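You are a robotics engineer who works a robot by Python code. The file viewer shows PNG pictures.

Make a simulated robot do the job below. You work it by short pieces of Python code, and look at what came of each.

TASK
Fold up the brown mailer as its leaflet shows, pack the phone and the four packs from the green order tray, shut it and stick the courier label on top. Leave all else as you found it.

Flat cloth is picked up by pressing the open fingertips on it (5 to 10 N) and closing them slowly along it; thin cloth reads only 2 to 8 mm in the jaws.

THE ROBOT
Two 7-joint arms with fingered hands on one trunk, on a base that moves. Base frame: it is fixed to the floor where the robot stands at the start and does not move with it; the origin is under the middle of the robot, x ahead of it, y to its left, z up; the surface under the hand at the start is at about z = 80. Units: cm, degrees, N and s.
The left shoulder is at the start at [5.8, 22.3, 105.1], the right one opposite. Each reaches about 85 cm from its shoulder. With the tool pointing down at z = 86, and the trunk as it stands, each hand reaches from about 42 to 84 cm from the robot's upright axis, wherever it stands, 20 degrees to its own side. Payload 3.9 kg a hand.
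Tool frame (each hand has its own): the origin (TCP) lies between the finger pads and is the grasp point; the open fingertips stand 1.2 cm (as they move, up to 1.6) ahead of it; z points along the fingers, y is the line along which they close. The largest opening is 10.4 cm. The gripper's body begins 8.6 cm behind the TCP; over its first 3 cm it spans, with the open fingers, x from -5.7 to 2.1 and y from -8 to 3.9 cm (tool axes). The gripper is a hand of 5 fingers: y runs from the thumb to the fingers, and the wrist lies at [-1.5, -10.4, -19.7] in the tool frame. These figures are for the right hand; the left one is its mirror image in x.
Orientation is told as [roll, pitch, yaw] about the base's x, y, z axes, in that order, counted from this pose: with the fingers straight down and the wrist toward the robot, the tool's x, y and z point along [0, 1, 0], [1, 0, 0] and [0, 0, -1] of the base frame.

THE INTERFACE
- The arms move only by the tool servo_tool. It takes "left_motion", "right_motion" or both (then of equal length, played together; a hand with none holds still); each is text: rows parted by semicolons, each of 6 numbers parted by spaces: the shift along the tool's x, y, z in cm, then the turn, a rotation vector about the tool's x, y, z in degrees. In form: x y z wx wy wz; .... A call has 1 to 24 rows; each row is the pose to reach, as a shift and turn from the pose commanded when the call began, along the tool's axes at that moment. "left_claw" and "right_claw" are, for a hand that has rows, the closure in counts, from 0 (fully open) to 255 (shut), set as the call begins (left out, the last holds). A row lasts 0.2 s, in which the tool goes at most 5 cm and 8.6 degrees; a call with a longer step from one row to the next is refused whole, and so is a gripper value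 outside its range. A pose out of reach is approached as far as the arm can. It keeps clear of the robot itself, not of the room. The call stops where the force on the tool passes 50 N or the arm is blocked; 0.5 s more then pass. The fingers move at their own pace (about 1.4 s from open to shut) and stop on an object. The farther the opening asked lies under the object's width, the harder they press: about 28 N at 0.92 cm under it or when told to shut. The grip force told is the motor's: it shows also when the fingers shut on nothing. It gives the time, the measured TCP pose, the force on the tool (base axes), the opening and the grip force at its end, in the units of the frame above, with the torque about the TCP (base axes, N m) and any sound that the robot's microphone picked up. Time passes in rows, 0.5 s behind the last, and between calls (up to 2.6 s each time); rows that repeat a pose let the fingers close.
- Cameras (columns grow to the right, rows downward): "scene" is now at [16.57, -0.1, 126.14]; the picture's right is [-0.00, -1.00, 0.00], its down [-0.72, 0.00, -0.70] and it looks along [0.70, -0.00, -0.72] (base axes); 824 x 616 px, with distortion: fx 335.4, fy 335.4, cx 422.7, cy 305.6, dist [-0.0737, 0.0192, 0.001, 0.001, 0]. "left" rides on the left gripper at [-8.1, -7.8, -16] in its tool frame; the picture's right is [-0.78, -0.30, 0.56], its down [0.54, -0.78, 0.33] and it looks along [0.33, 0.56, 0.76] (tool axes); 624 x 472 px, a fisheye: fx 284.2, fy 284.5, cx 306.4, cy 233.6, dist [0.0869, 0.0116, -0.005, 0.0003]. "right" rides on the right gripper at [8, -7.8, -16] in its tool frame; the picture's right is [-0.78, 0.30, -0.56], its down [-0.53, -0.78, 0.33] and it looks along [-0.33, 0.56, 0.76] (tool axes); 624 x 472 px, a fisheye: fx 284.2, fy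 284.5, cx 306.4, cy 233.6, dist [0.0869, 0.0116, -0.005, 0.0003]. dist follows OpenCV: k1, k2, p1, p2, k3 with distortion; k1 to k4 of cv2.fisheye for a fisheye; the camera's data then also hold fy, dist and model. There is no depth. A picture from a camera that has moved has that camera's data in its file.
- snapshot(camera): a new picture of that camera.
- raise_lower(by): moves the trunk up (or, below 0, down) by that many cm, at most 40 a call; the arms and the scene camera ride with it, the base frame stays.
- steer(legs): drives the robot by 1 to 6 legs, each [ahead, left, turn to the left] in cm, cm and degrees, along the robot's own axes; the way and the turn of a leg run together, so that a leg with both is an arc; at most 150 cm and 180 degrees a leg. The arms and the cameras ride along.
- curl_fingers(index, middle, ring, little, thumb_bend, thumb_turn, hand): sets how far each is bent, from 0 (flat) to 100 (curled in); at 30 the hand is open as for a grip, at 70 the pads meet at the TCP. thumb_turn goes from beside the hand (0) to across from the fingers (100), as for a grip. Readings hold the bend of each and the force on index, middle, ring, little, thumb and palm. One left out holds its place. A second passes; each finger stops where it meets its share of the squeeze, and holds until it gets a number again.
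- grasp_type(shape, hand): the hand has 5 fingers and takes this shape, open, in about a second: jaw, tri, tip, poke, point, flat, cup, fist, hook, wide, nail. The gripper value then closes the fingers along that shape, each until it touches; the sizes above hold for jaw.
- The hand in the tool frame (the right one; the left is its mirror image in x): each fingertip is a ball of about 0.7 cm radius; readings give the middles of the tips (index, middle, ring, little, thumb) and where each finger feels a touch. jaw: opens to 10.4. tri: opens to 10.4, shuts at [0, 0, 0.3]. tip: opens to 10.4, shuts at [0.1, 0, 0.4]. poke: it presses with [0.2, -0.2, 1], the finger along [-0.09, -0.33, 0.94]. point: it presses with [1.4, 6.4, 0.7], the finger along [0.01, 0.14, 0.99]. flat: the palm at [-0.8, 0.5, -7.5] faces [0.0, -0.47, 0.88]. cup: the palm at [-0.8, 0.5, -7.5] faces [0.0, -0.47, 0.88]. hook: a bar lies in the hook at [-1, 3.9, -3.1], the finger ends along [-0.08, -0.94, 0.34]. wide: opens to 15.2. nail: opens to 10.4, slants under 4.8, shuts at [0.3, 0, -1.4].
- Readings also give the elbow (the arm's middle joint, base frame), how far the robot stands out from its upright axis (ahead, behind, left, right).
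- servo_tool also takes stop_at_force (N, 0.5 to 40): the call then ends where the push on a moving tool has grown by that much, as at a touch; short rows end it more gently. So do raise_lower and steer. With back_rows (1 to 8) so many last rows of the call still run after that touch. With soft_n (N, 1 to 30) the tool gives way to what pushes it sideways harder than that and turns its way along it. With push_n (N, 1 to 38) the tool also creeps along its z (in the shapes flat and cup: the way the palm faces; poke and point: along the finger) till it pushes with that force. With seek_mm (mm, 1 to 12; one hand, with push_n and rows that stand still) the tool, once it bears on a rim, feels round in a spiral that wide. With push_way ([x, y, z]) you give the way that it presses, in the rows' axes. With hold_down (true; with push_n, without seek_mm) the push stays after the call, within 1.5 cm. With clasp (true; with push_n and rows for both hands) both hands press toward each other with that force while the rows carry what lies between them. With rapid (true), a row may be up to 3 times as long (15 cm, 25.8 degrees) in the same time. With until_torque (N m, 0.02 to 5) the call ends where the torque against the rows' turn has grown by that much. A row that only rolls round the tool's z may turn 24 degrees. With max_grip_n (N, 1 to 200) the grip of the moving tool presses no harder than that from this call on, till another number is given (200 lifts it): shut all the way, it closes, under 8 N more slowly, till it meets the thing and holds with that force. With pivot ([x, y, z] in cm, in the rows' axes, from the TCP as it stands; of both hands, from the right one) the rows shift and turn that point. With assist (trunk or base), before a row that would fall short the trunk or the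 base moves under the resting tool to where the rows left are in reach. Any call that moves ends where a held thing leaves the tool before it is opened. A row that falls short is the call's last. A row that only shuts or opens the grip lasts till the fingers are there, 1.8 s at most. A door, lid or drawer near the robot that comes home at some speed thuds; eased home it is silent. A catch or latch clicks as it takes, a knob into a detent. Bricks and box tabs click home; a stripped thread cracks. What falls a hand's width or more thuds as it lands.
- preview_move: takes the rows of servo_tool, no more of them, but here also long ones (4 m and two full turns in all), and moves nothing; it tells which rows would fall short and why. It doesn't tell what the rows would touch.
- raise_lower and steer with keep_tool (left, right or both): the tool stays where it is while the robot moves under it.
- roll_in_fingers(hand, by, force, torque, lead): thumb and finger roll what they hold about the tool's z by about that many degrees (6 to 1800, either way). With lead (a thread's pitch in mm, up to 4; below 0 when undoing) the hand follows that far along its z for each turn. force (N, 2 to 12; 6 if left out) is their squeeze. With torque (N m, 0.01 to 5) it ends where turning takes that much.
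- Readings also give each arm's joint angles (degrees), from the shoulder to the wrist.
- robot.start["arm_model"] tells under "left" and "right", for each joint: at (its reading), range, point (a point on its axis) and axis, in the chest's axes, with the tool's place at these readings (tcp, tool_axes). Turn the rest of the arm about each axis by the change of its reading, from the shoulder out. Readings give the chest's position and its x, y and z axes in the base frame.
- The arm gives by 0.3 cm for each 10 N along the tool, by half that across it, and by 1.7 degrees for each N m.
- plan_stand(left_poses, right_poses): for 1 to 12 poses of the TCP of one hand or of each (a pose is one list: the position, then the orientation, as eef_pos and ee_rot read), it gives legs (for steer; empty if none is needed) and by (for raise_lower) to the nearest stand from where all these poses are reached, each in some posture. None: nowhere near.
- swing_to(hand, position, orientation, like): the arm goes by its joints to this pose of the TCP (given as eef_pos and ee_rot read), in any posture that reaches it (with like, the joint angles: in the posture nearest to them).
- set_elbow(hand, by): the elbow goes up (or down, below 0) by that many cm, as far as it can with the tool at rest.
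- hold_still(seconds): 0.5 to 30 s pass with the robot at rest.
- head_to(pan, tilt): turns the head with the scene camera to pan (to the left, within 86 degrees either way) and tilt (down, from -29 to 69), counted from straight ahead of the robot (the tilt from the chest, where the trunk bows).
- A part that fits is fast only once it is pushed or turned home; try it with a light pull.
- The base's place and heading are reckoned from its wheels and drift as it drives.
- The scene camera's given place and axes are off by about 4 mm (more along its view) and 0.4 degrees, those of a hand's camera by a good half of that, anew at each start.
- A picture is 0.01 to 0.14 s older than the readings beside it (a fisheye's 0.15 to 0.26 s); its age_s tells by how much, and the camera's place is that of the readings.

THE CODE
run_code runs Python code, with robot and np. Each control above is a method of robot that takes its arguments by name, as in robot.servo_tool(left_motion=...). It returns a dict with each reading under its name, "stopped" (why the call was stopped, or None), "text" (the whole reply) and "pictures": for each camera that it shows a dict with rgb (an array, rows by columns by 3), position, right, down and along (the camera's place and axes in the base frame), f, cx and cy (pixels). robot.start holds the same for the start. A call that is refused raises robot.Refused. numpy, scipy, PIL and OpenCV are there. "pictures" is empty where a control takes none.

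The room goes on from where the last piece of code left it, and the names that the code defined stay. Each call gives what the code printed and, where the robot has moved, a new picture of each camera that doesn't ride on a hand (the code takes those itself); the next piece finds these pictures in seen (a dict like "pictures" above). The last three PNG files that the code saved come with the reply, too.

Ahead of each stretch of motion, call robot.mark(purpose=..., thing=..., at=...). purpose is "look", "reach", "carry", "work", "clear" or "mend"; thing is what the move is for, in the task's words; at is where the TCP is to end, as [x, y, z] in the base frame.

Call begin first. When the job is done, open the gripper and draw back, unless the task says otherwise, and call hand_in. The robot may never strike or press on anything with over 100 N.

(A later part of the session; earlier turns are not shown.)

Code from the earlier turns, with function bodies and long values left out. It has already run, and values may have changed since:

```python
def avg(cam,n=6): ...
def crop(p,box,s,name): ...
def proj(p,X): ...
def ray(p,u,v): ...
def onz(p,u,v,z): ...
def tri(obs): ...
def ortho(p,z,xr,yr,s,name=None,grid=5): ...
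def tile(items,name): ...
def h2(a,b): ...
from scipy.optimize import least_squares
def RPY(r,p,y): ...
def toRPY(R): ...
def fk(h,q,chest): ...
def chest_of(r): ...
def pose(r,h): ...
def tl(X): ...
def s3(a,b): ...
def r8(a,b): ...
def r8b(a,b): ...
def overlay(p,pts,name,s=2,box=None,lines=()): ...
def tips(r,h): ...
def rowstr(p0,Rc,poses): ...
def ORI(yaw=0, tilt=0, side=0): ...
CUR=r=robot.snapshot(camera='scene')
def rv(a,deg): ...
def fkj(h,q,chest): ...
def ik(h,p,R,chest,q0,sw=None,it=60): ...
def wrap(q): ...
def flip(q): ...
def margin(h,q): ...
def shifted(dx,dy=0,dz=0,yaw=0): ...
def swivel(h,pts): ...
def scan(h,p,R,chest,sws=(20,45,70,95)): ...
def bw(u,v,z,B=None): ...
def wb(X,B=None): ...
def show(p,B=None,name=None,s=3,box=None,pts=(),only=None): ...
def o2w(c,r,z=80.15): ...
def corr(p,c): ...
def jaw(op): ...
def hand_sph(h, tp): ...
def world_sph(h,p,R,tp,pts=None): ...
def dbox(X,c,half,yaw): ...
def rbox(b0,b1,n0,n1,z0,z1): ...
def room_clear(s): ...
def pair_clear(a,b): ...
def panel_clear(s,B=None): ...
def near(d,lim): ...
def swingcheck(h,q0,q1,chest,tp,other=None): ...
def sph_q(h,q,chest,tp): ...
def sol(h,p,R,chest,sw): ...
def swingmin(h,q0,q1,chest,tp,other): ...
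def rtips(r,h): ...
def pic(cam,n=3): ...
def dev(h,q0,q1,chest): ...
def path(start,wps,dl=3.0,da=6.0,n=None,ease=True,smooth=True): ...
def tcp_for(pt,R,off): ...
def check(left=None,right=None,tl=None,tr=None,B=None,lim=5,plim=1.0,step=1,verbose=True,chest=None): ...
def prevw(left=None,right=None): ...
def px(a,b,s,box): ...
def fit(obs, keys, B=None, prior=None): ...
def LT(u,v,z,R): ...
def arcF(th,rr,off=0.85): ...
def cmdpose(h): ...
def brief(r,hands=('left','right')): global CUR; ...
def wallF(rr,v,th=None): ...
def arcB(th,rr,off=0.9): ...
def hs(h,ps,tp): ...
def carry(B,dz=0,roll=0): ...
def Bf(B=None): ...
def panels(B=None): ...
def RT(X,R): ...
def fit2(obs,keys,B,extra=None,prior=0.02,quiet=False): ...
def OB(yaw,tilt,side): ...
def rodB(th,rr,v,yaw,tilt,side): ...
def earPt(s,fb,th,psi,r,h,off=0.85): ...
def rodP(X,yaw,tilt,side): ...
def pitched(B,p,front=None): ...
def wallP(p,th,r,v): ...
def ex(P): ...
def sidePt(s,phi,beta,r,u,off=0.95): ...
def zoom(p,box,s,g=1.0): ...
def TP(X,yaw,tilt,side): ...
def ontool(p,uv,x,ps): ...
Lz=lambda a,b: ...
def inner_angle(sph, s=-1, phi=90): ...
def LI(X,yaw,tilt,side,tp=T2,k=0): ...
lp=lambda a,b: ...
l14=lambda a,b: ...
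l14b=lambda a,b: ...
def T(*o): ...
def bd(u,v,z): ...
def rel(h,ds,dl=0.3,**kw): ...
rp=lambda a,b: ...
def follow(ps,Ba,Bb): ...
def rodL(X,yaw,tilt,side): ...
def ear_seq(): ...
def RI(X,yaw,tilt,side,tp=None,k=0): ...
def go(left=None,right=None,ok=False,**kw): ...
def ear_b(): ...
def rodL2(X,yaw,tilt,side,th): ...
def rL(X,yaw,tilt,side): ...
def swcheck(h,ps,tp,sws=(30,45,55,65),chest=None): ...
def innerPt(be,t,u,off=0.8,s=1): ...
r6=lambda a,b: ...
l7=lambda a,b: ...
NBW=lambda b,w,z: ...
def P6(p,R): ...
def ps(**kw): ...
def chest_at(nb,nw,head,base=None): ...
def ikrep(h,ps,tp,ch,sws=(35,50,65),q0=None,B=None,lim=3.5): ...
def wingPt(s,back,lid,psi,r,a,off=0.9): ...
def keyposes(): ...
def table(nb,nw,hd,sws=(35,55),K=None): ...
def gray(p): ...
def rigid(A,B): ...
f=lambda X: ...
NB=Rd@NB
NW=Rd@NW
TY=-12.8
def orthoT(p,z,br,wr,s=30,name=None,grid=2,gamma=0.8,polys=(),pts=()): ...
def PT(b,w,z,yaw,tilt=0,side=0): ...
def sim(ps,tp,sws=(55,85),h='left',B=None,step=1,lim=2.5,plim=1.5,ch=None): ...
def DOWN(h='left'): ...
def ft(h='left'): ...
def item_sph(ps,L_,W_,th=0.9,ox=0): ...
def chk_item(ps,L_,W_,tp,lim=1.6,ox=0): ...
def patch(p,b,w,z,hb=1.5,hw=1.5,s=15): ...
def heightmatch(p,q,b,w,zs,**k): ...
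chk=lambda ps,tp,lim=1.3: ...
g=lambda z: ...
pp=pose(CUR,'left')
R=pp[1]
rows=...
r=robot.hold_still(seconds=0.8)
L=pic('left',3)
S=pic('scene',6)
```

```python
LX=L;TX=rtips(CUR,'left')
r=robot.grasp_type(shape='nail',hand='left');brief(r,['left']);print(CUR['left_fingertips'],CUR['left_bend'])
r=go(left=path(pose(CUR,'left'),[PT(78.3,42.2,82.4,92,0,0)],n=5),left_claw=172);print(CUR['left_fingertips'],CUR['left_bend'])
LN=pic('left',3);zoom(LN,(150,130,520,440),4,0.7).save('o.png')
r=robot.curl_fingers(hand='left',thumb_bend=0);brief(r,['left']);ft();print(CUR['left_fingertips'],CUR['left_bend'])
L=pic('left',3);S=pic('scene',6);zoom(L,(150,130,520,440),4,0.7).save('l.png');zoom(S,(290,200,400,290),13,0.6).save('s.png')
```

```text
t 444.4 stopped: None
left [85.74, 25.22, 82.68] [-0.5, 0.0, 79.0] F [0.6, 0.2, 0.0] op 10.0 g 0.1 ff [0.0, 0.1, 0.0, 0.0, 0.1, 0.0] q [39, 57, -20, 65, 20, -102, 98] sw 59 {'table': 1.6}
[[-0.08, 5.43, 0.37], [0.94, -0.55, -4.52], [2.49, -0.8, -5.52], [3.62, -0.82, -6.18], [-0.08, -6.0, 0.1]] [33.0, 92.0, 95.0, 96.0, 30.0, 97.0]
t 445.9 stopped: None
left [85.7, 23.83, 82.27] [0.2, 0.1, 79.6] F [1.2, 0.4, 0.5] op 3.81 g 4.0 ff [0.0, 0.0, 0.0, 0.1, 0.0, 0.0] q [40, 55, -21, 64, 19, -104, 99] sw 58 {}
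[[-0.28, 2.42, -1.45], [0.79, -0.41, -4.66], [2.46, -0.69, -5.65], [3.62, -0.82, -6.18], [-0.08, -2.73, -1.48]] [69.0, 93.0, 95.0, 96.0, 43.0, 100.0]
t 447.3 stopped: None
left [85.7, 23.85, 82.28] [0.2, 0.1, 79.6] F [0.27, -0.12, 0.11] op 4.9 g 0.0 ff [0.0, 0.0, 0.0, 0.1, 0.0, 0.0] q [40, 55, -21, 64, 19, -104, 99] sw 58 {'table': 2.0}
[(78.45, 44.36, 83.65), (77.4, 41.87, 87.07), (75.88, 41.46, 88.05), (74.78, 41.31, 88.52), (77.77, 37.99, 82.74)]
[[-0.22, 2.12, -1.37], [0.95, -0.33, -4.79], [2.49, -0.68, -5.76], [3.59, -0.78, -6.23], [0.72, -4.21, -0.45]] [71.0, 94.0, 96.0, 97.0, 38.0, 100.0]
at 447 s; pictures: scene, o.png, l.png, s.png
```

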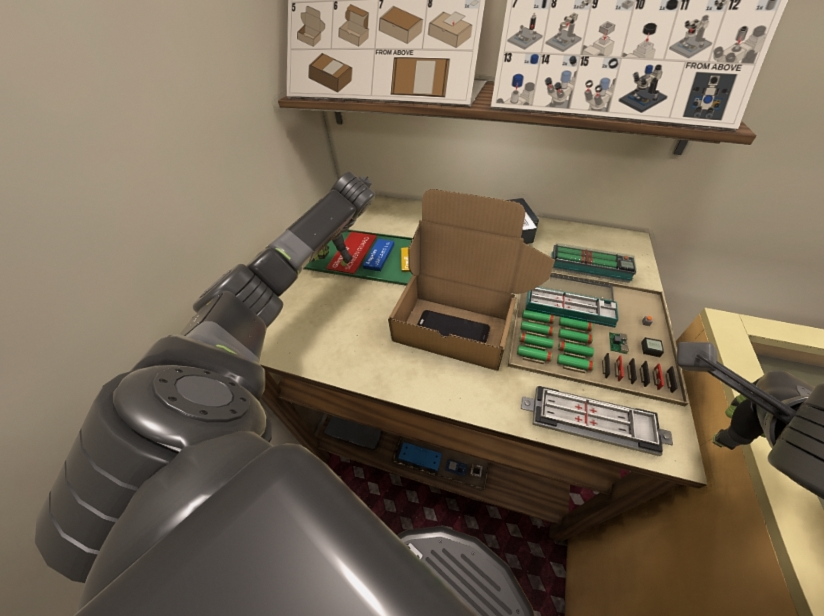

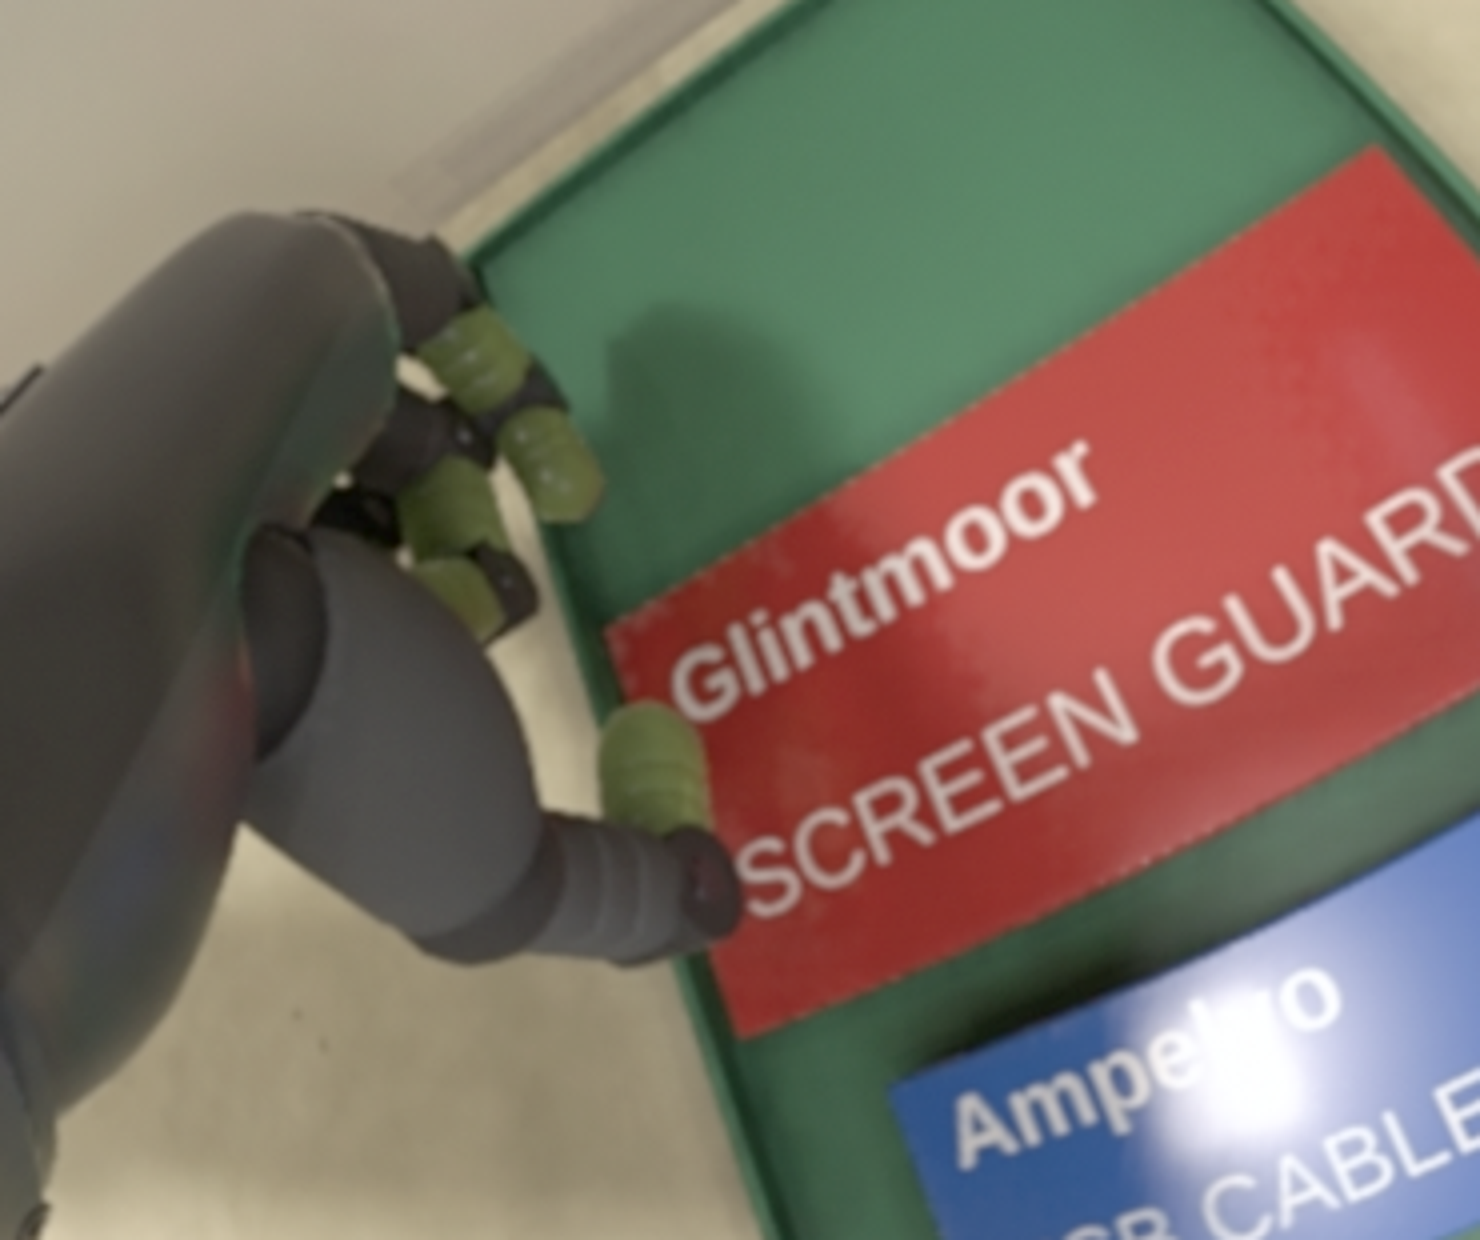

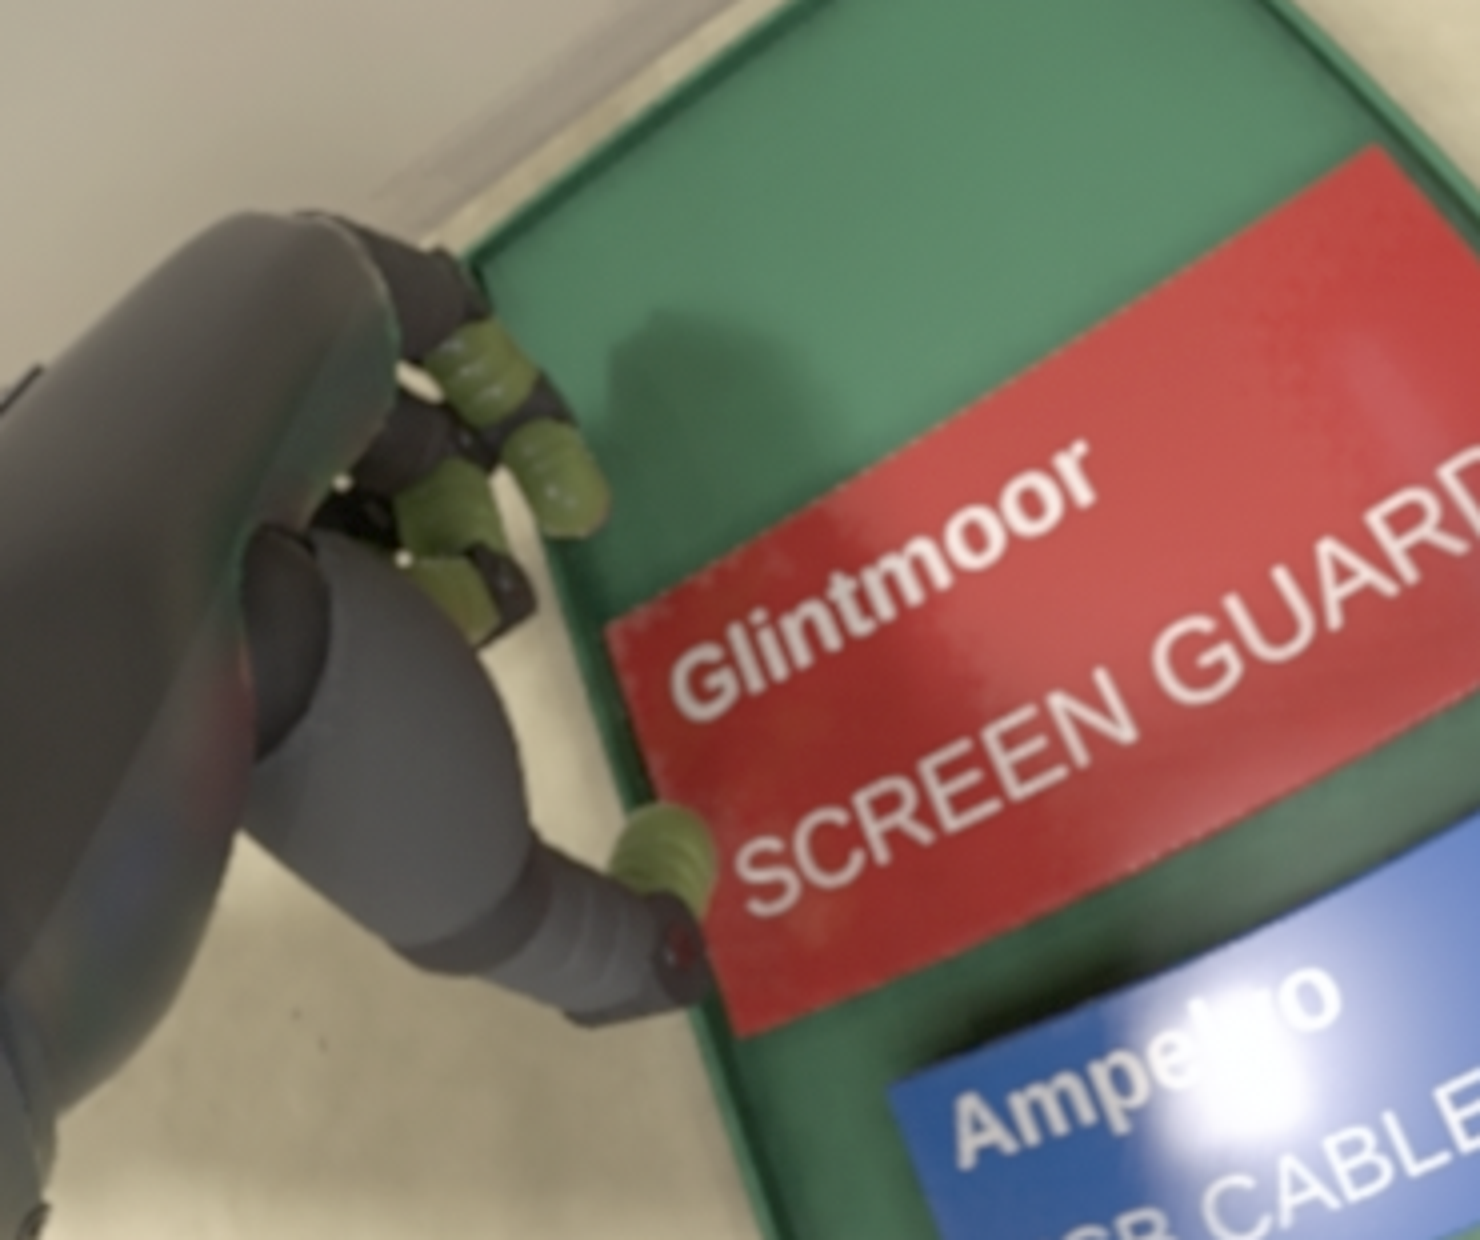

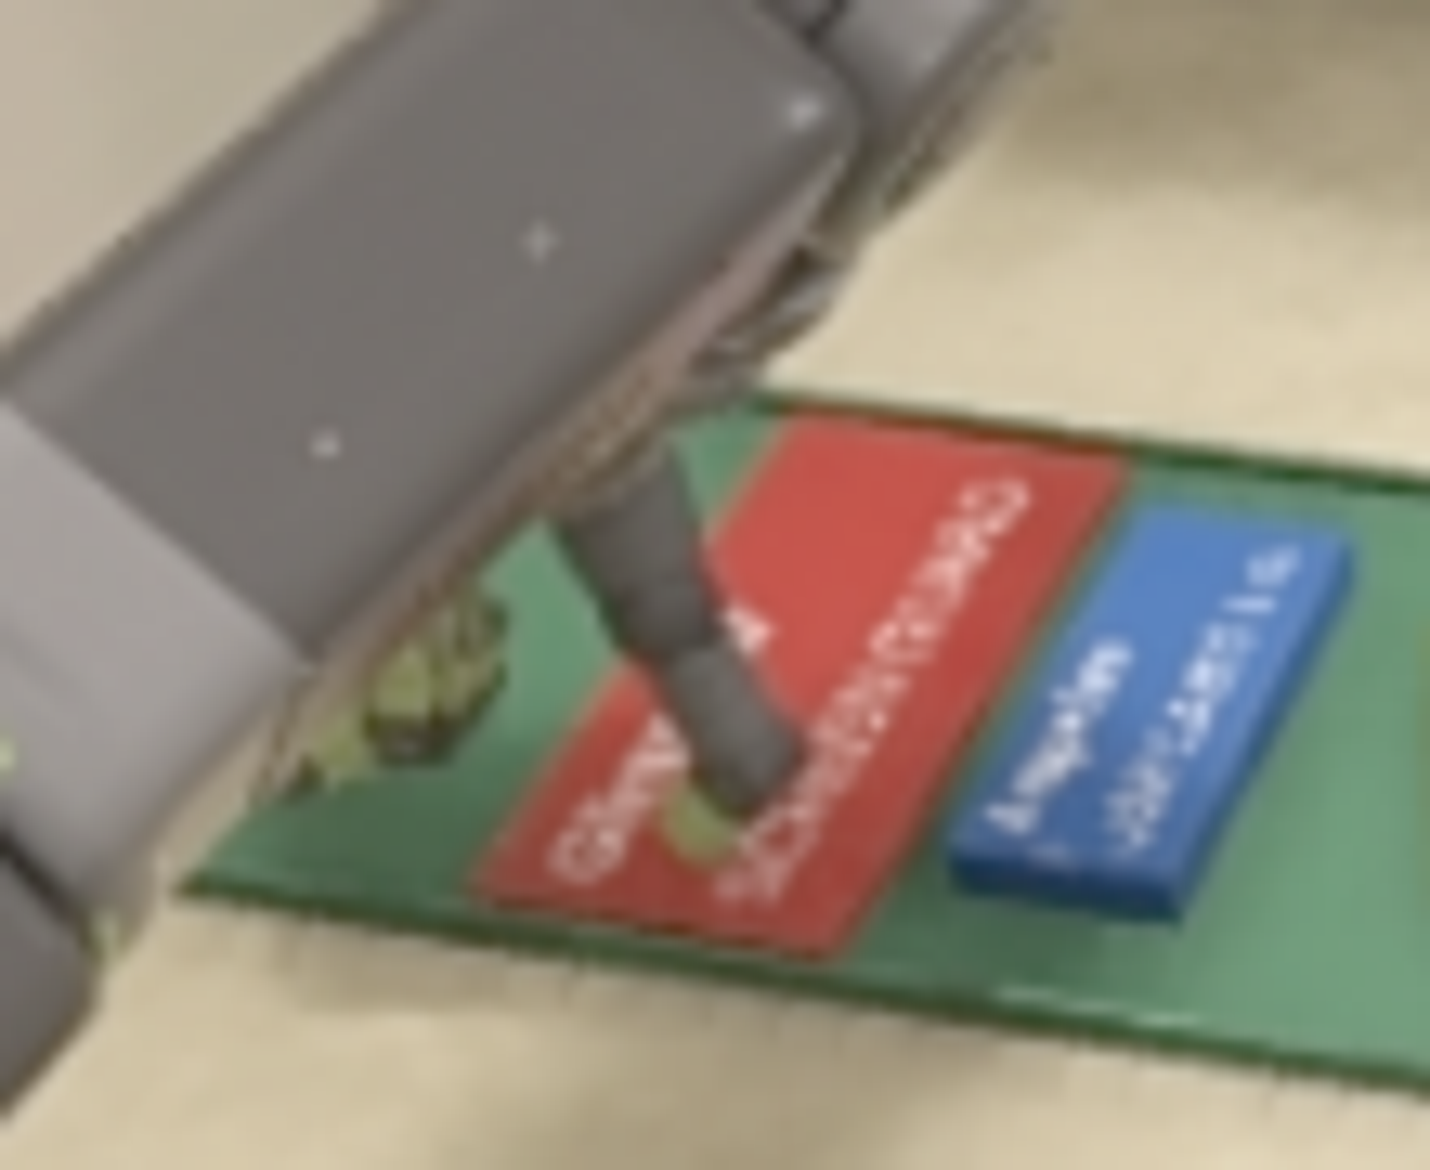

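```python
r=robot.hold_still(seconds=1.5);brief(r,['left']);ft();print(CUR['left_fingertips'],CUR['left_bend'])
L=pic('left',3);S=pic('scene',6);zoom(L,(150,130,520,440),4,0.7).save('l.png');zoom(S,(290,200,400,290),13,0.6).save('s.png')
```

```text
t 448.8 stopped: None
left [85.72, 23.87, 82.31] [0.2, 0.1, 79.6] F [0.18, -0.1, 0.1] op 7.6 g 0.0 ff [0.0, 0.0, 0.1, 0.0, 0.0, 0.0] q [40, 55, -21, 64, 19, -104, 99] sw 58 {'table': 2.0}
[(78.47, 44.38, 83.68), (77.41, 41.89, 87.1), (75.89, 41.48, 88.08), (74.8, 41.34, 88.55), (77.58, 35.31, 82.72)]
[[-0.22, 2.12, -1.37], [0.95, -0.33, -4.79], [2.49, -0.68, -5.76], [3.59, -0.78, -6.23], [1.04, -6.91, -0.39]] [71.0, 94.0, 96.0, 97.0, 6.0, 100.0]
at 449 s; pictures: scene, l.png, s.png
```

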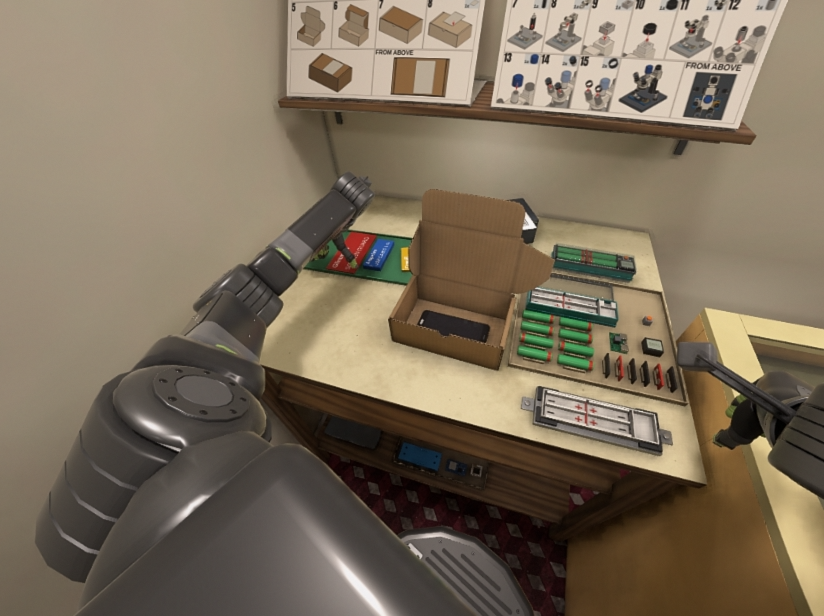

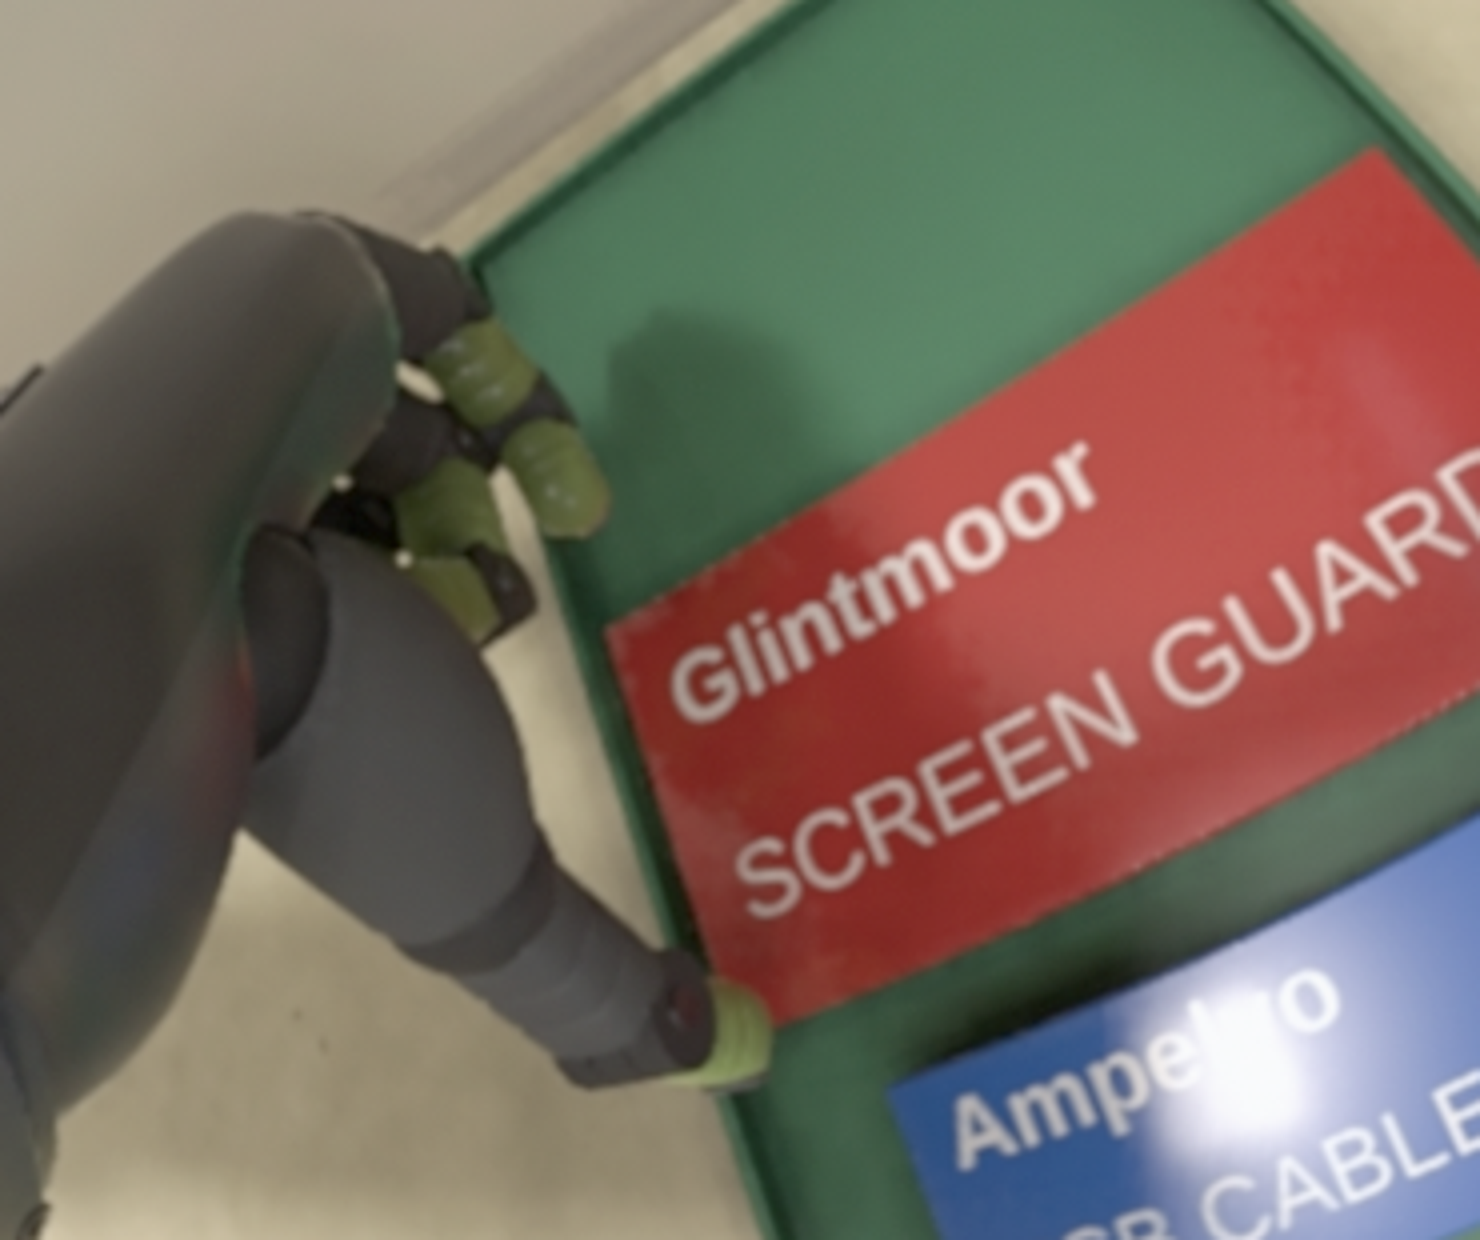

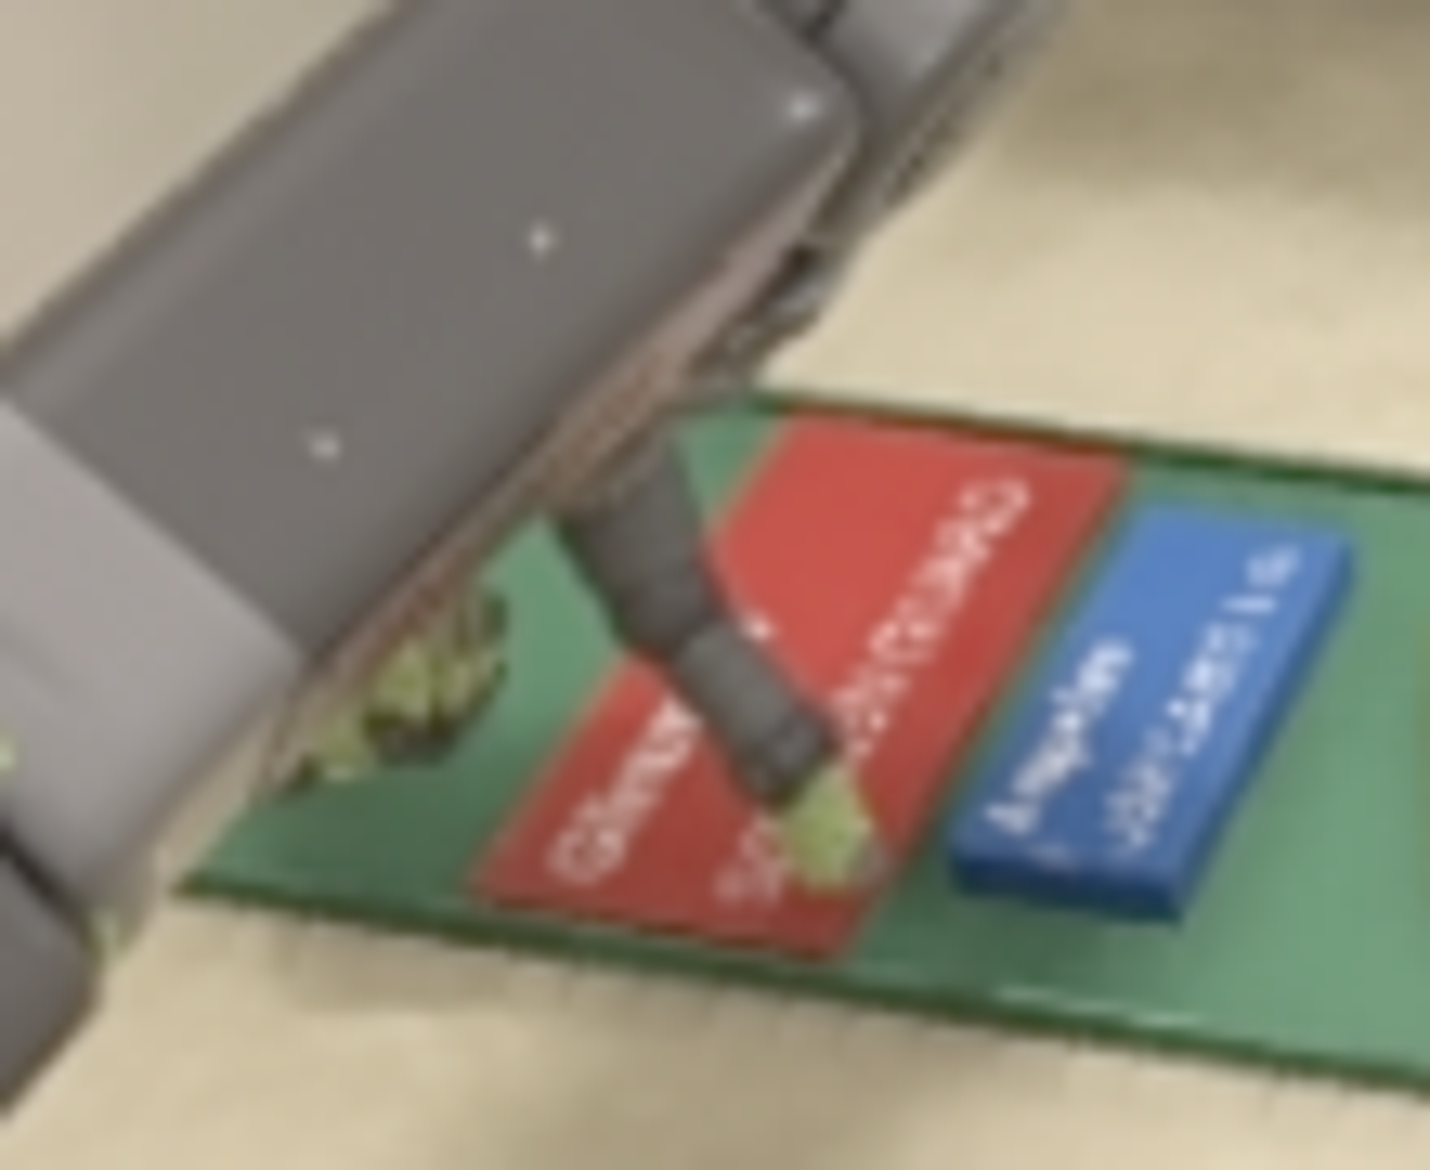

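```python
def two_tip(a_t,b_t,A,B,side=0,yaw0=92):
    # pose that puts the line b->a (tool) along B->A (world), their middles together; lean about the pinch line = side
    d_t=(a_t-b_t)/np.linalg.norm(a_t-b_t);d_w=(A-B)/np.linalg.norm(A-B)
    s=least_squares(lambda v:ORI(TY+v[0],v[1],side)@d_t-d_w,[yaw0,0]);R=ORI(TY+s.x[0],s.x[1],side)
    return ((A+B)/2-R@((a_t+b_t)/2),R),s.x
tt=np.array(CUR['left_fingertips']);tt[4]=[1.08,-7.3,-0.55]
(pz,Rz_),v=two_tip(tt[0],tt[4],NBW(77.85,44.2,82.4),NBW(78.15,34.55,82.4));print(v,f(pz))
r=go(left=path(pose(CUR,'left'),[(pz,Rz_)],n=5));ft();print(CUR['left_fingertips'],CUR['left_bend'])
L=pic('left',3);zoom(L,(150,130,520,440),4,0.7).save('l.png');orthoT(L,80.8,(72,96),(26,50),40,'o.png',gamma=0.7,pts=list(tips(CUR,'left')[[0,4]]))
```

```text
[99.62541711 -4.97498999] (78.04, 41.93, 81.22)
t 450.3 stopped: None
left [85.53, 23.73, 81.34] [0.1, 4.9, 86.6] F [-0.4, 0.2, 0.2] op 7.85 g 0.1 ff [0.1, 0.0, 0.0, 0.0, 0.0, 0.1] q [41, 53, -18, 60, 21, -105, 102] sw 54 {'table': 1.8}
[(78.03, 44.31, 82.52), (77.23, 42.0, 86.14), (75.76, 41.49, 87.14), (74.68, 41.25, 87.62), (77.39, 34.94, 82.57)]
[[-0.22, 2.12, -1.37], [0.95, -0.33, -4.79], [2.49, -0.68, -5.76], [3.59, -0.78, -6.23], [1.94, -6.99, -0.63]] [71.0, 94.0, 96.0, 97.0, 15.0, 100.0]
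at 450 s; pictures: scene, l.png, o.png
```

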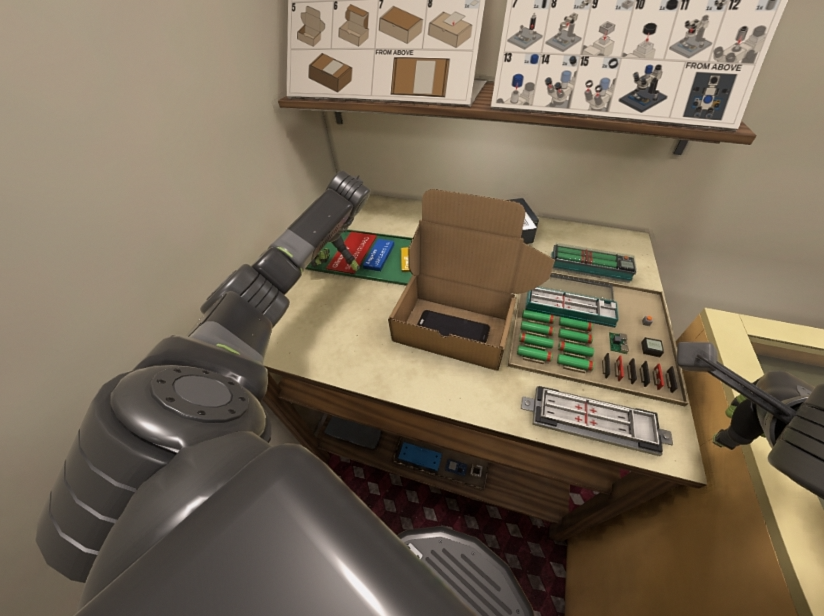

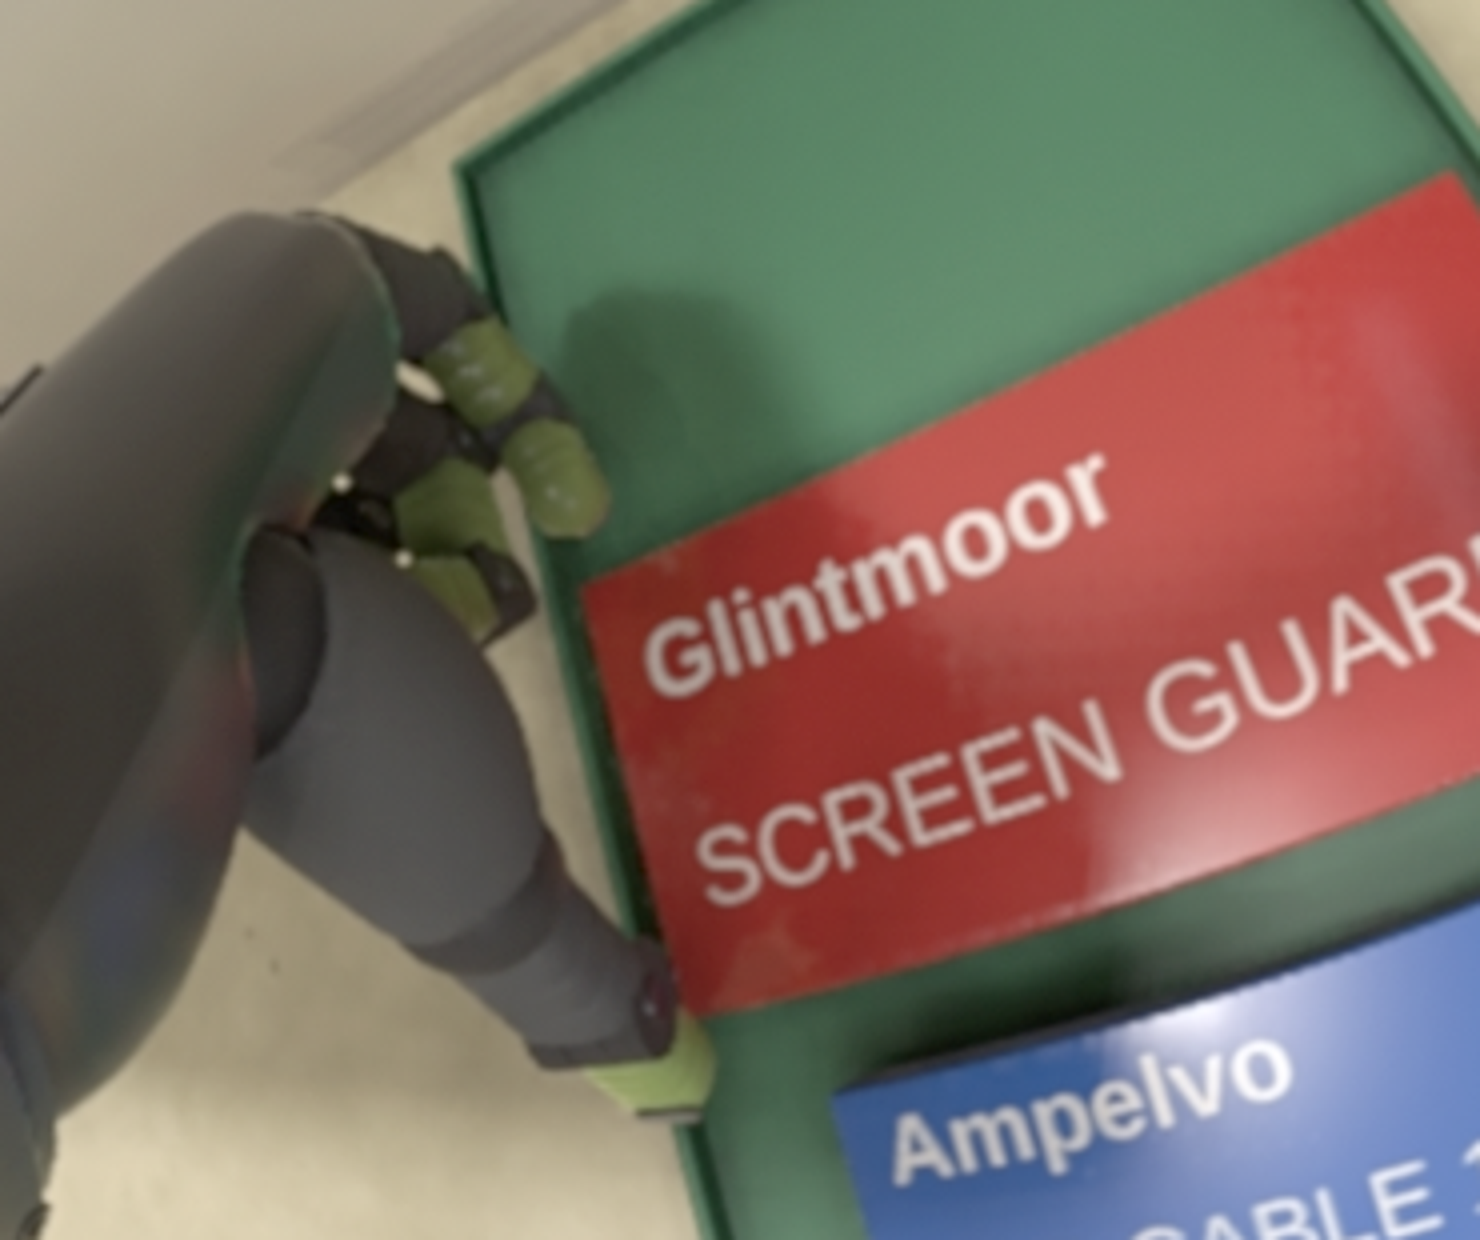

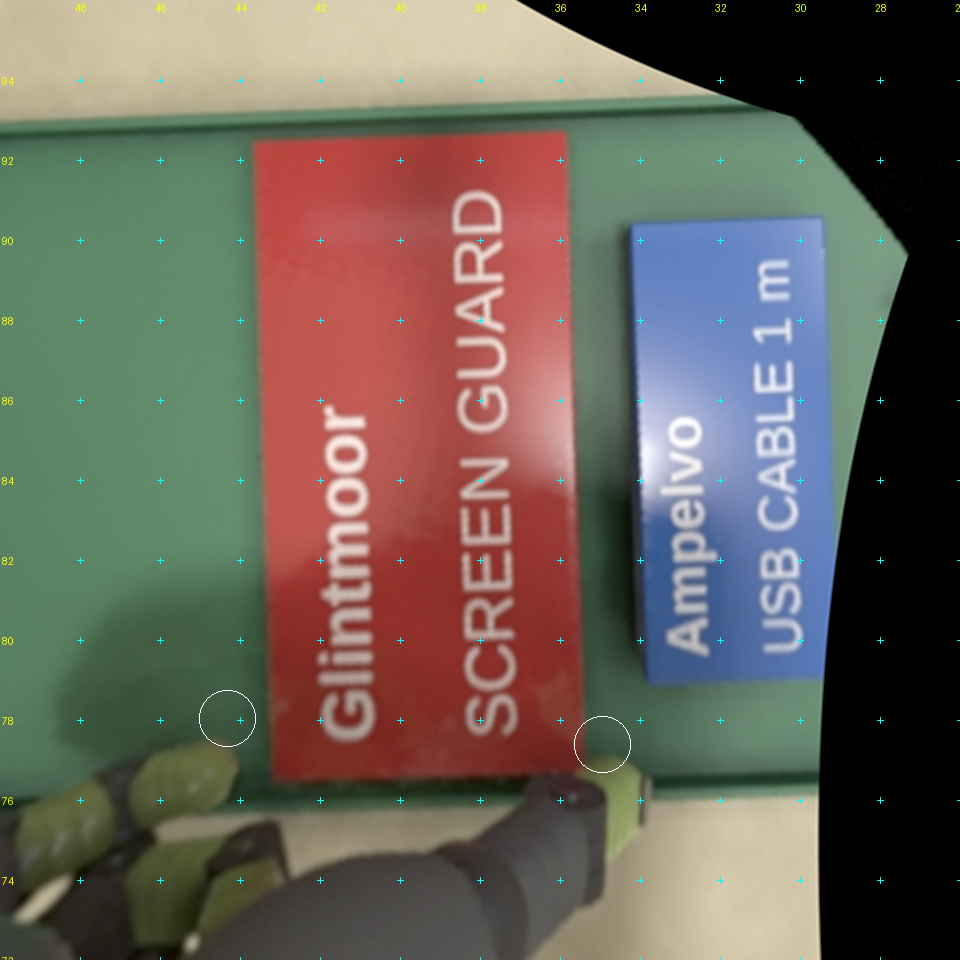

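```python
r=robot.curl_fingers(hand='left',thumb_bend=6,thumb_turn=98);brief(r,['left']);print(CUR['left_fingertips'],CUR['left_bend'])
tt=np.array(CUR['left_fingertips']);tt[4]=[-0.3,-7.2,-0.35]
(pz,Rz_),v=two_tip(tt[0],tt[4],NBW(77.85,44.05,82.3),NBW(78.15,34.7,82.3));print(v,f(pz))
r=go(left=path(pose(CUR,'left'),[(pz,Rz_)],n=6));ft();print(CUR['left_fingertips'],CUR['left_bend'])
L=pic('left',3);zoom(L,(150,130,520,440),4,0.7).save('l.png')
```

```text
t 451.7 stopped: None
left [85.54, 23.74, 81.35] [0.0, 4.8, 86.6] F [-0.33, 0.01, 0.11] op 8.2 g 0.1 ff [0.0, 0.0, 0.0, 0.1, 0.0, 0.0] q [41, 53, -18, 60, 21, -105, 102] sw 54 {'table': 1.8}
[[-0.22, 2.12, -1.37], [0.95, -0.33, -4.79], [2.49, -0.68, -5.76], [3.59, -0.78, -6.23], [0.05, -7.61, -0.59]] [71.0, 94.0, 96.0, 97.0, 4.0, 99.0]
[91.36544051 -6.24571116] (77.72, 41.82, 81.17)
t 453.2 stopped: None
left [84.94, 23.66, 81.09] [0.0, 6.3, 78.4] F [0.2, 0.6, -0.1] op 8.24 g 0.2 ff [0.0, 0.1, 0.0, 0.0, 0.1, 0.0] q [36, 56, -16, 66, 25, -102, 98] sw 57 {'table': 1.5}
[(77.79, 44.14, 82.22), (76.66, 42.06, 85.89), (75.13, 41.78, 86.89), (74.03, 41.71, 87.37), (78.17, 34.41, 82.56)]
[[-0.22, 2.12, -1.37], [0.95, -0.33, -4.79], [2.49, -0.68, -5.76], [3.59, -0.78, -6.23], [-0.4, -7.59, -0.64]] [71.0, 94.0, 96.0, 97.0, 5.0, 94.0]
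at 453 s; pictures: scene, l.png
```

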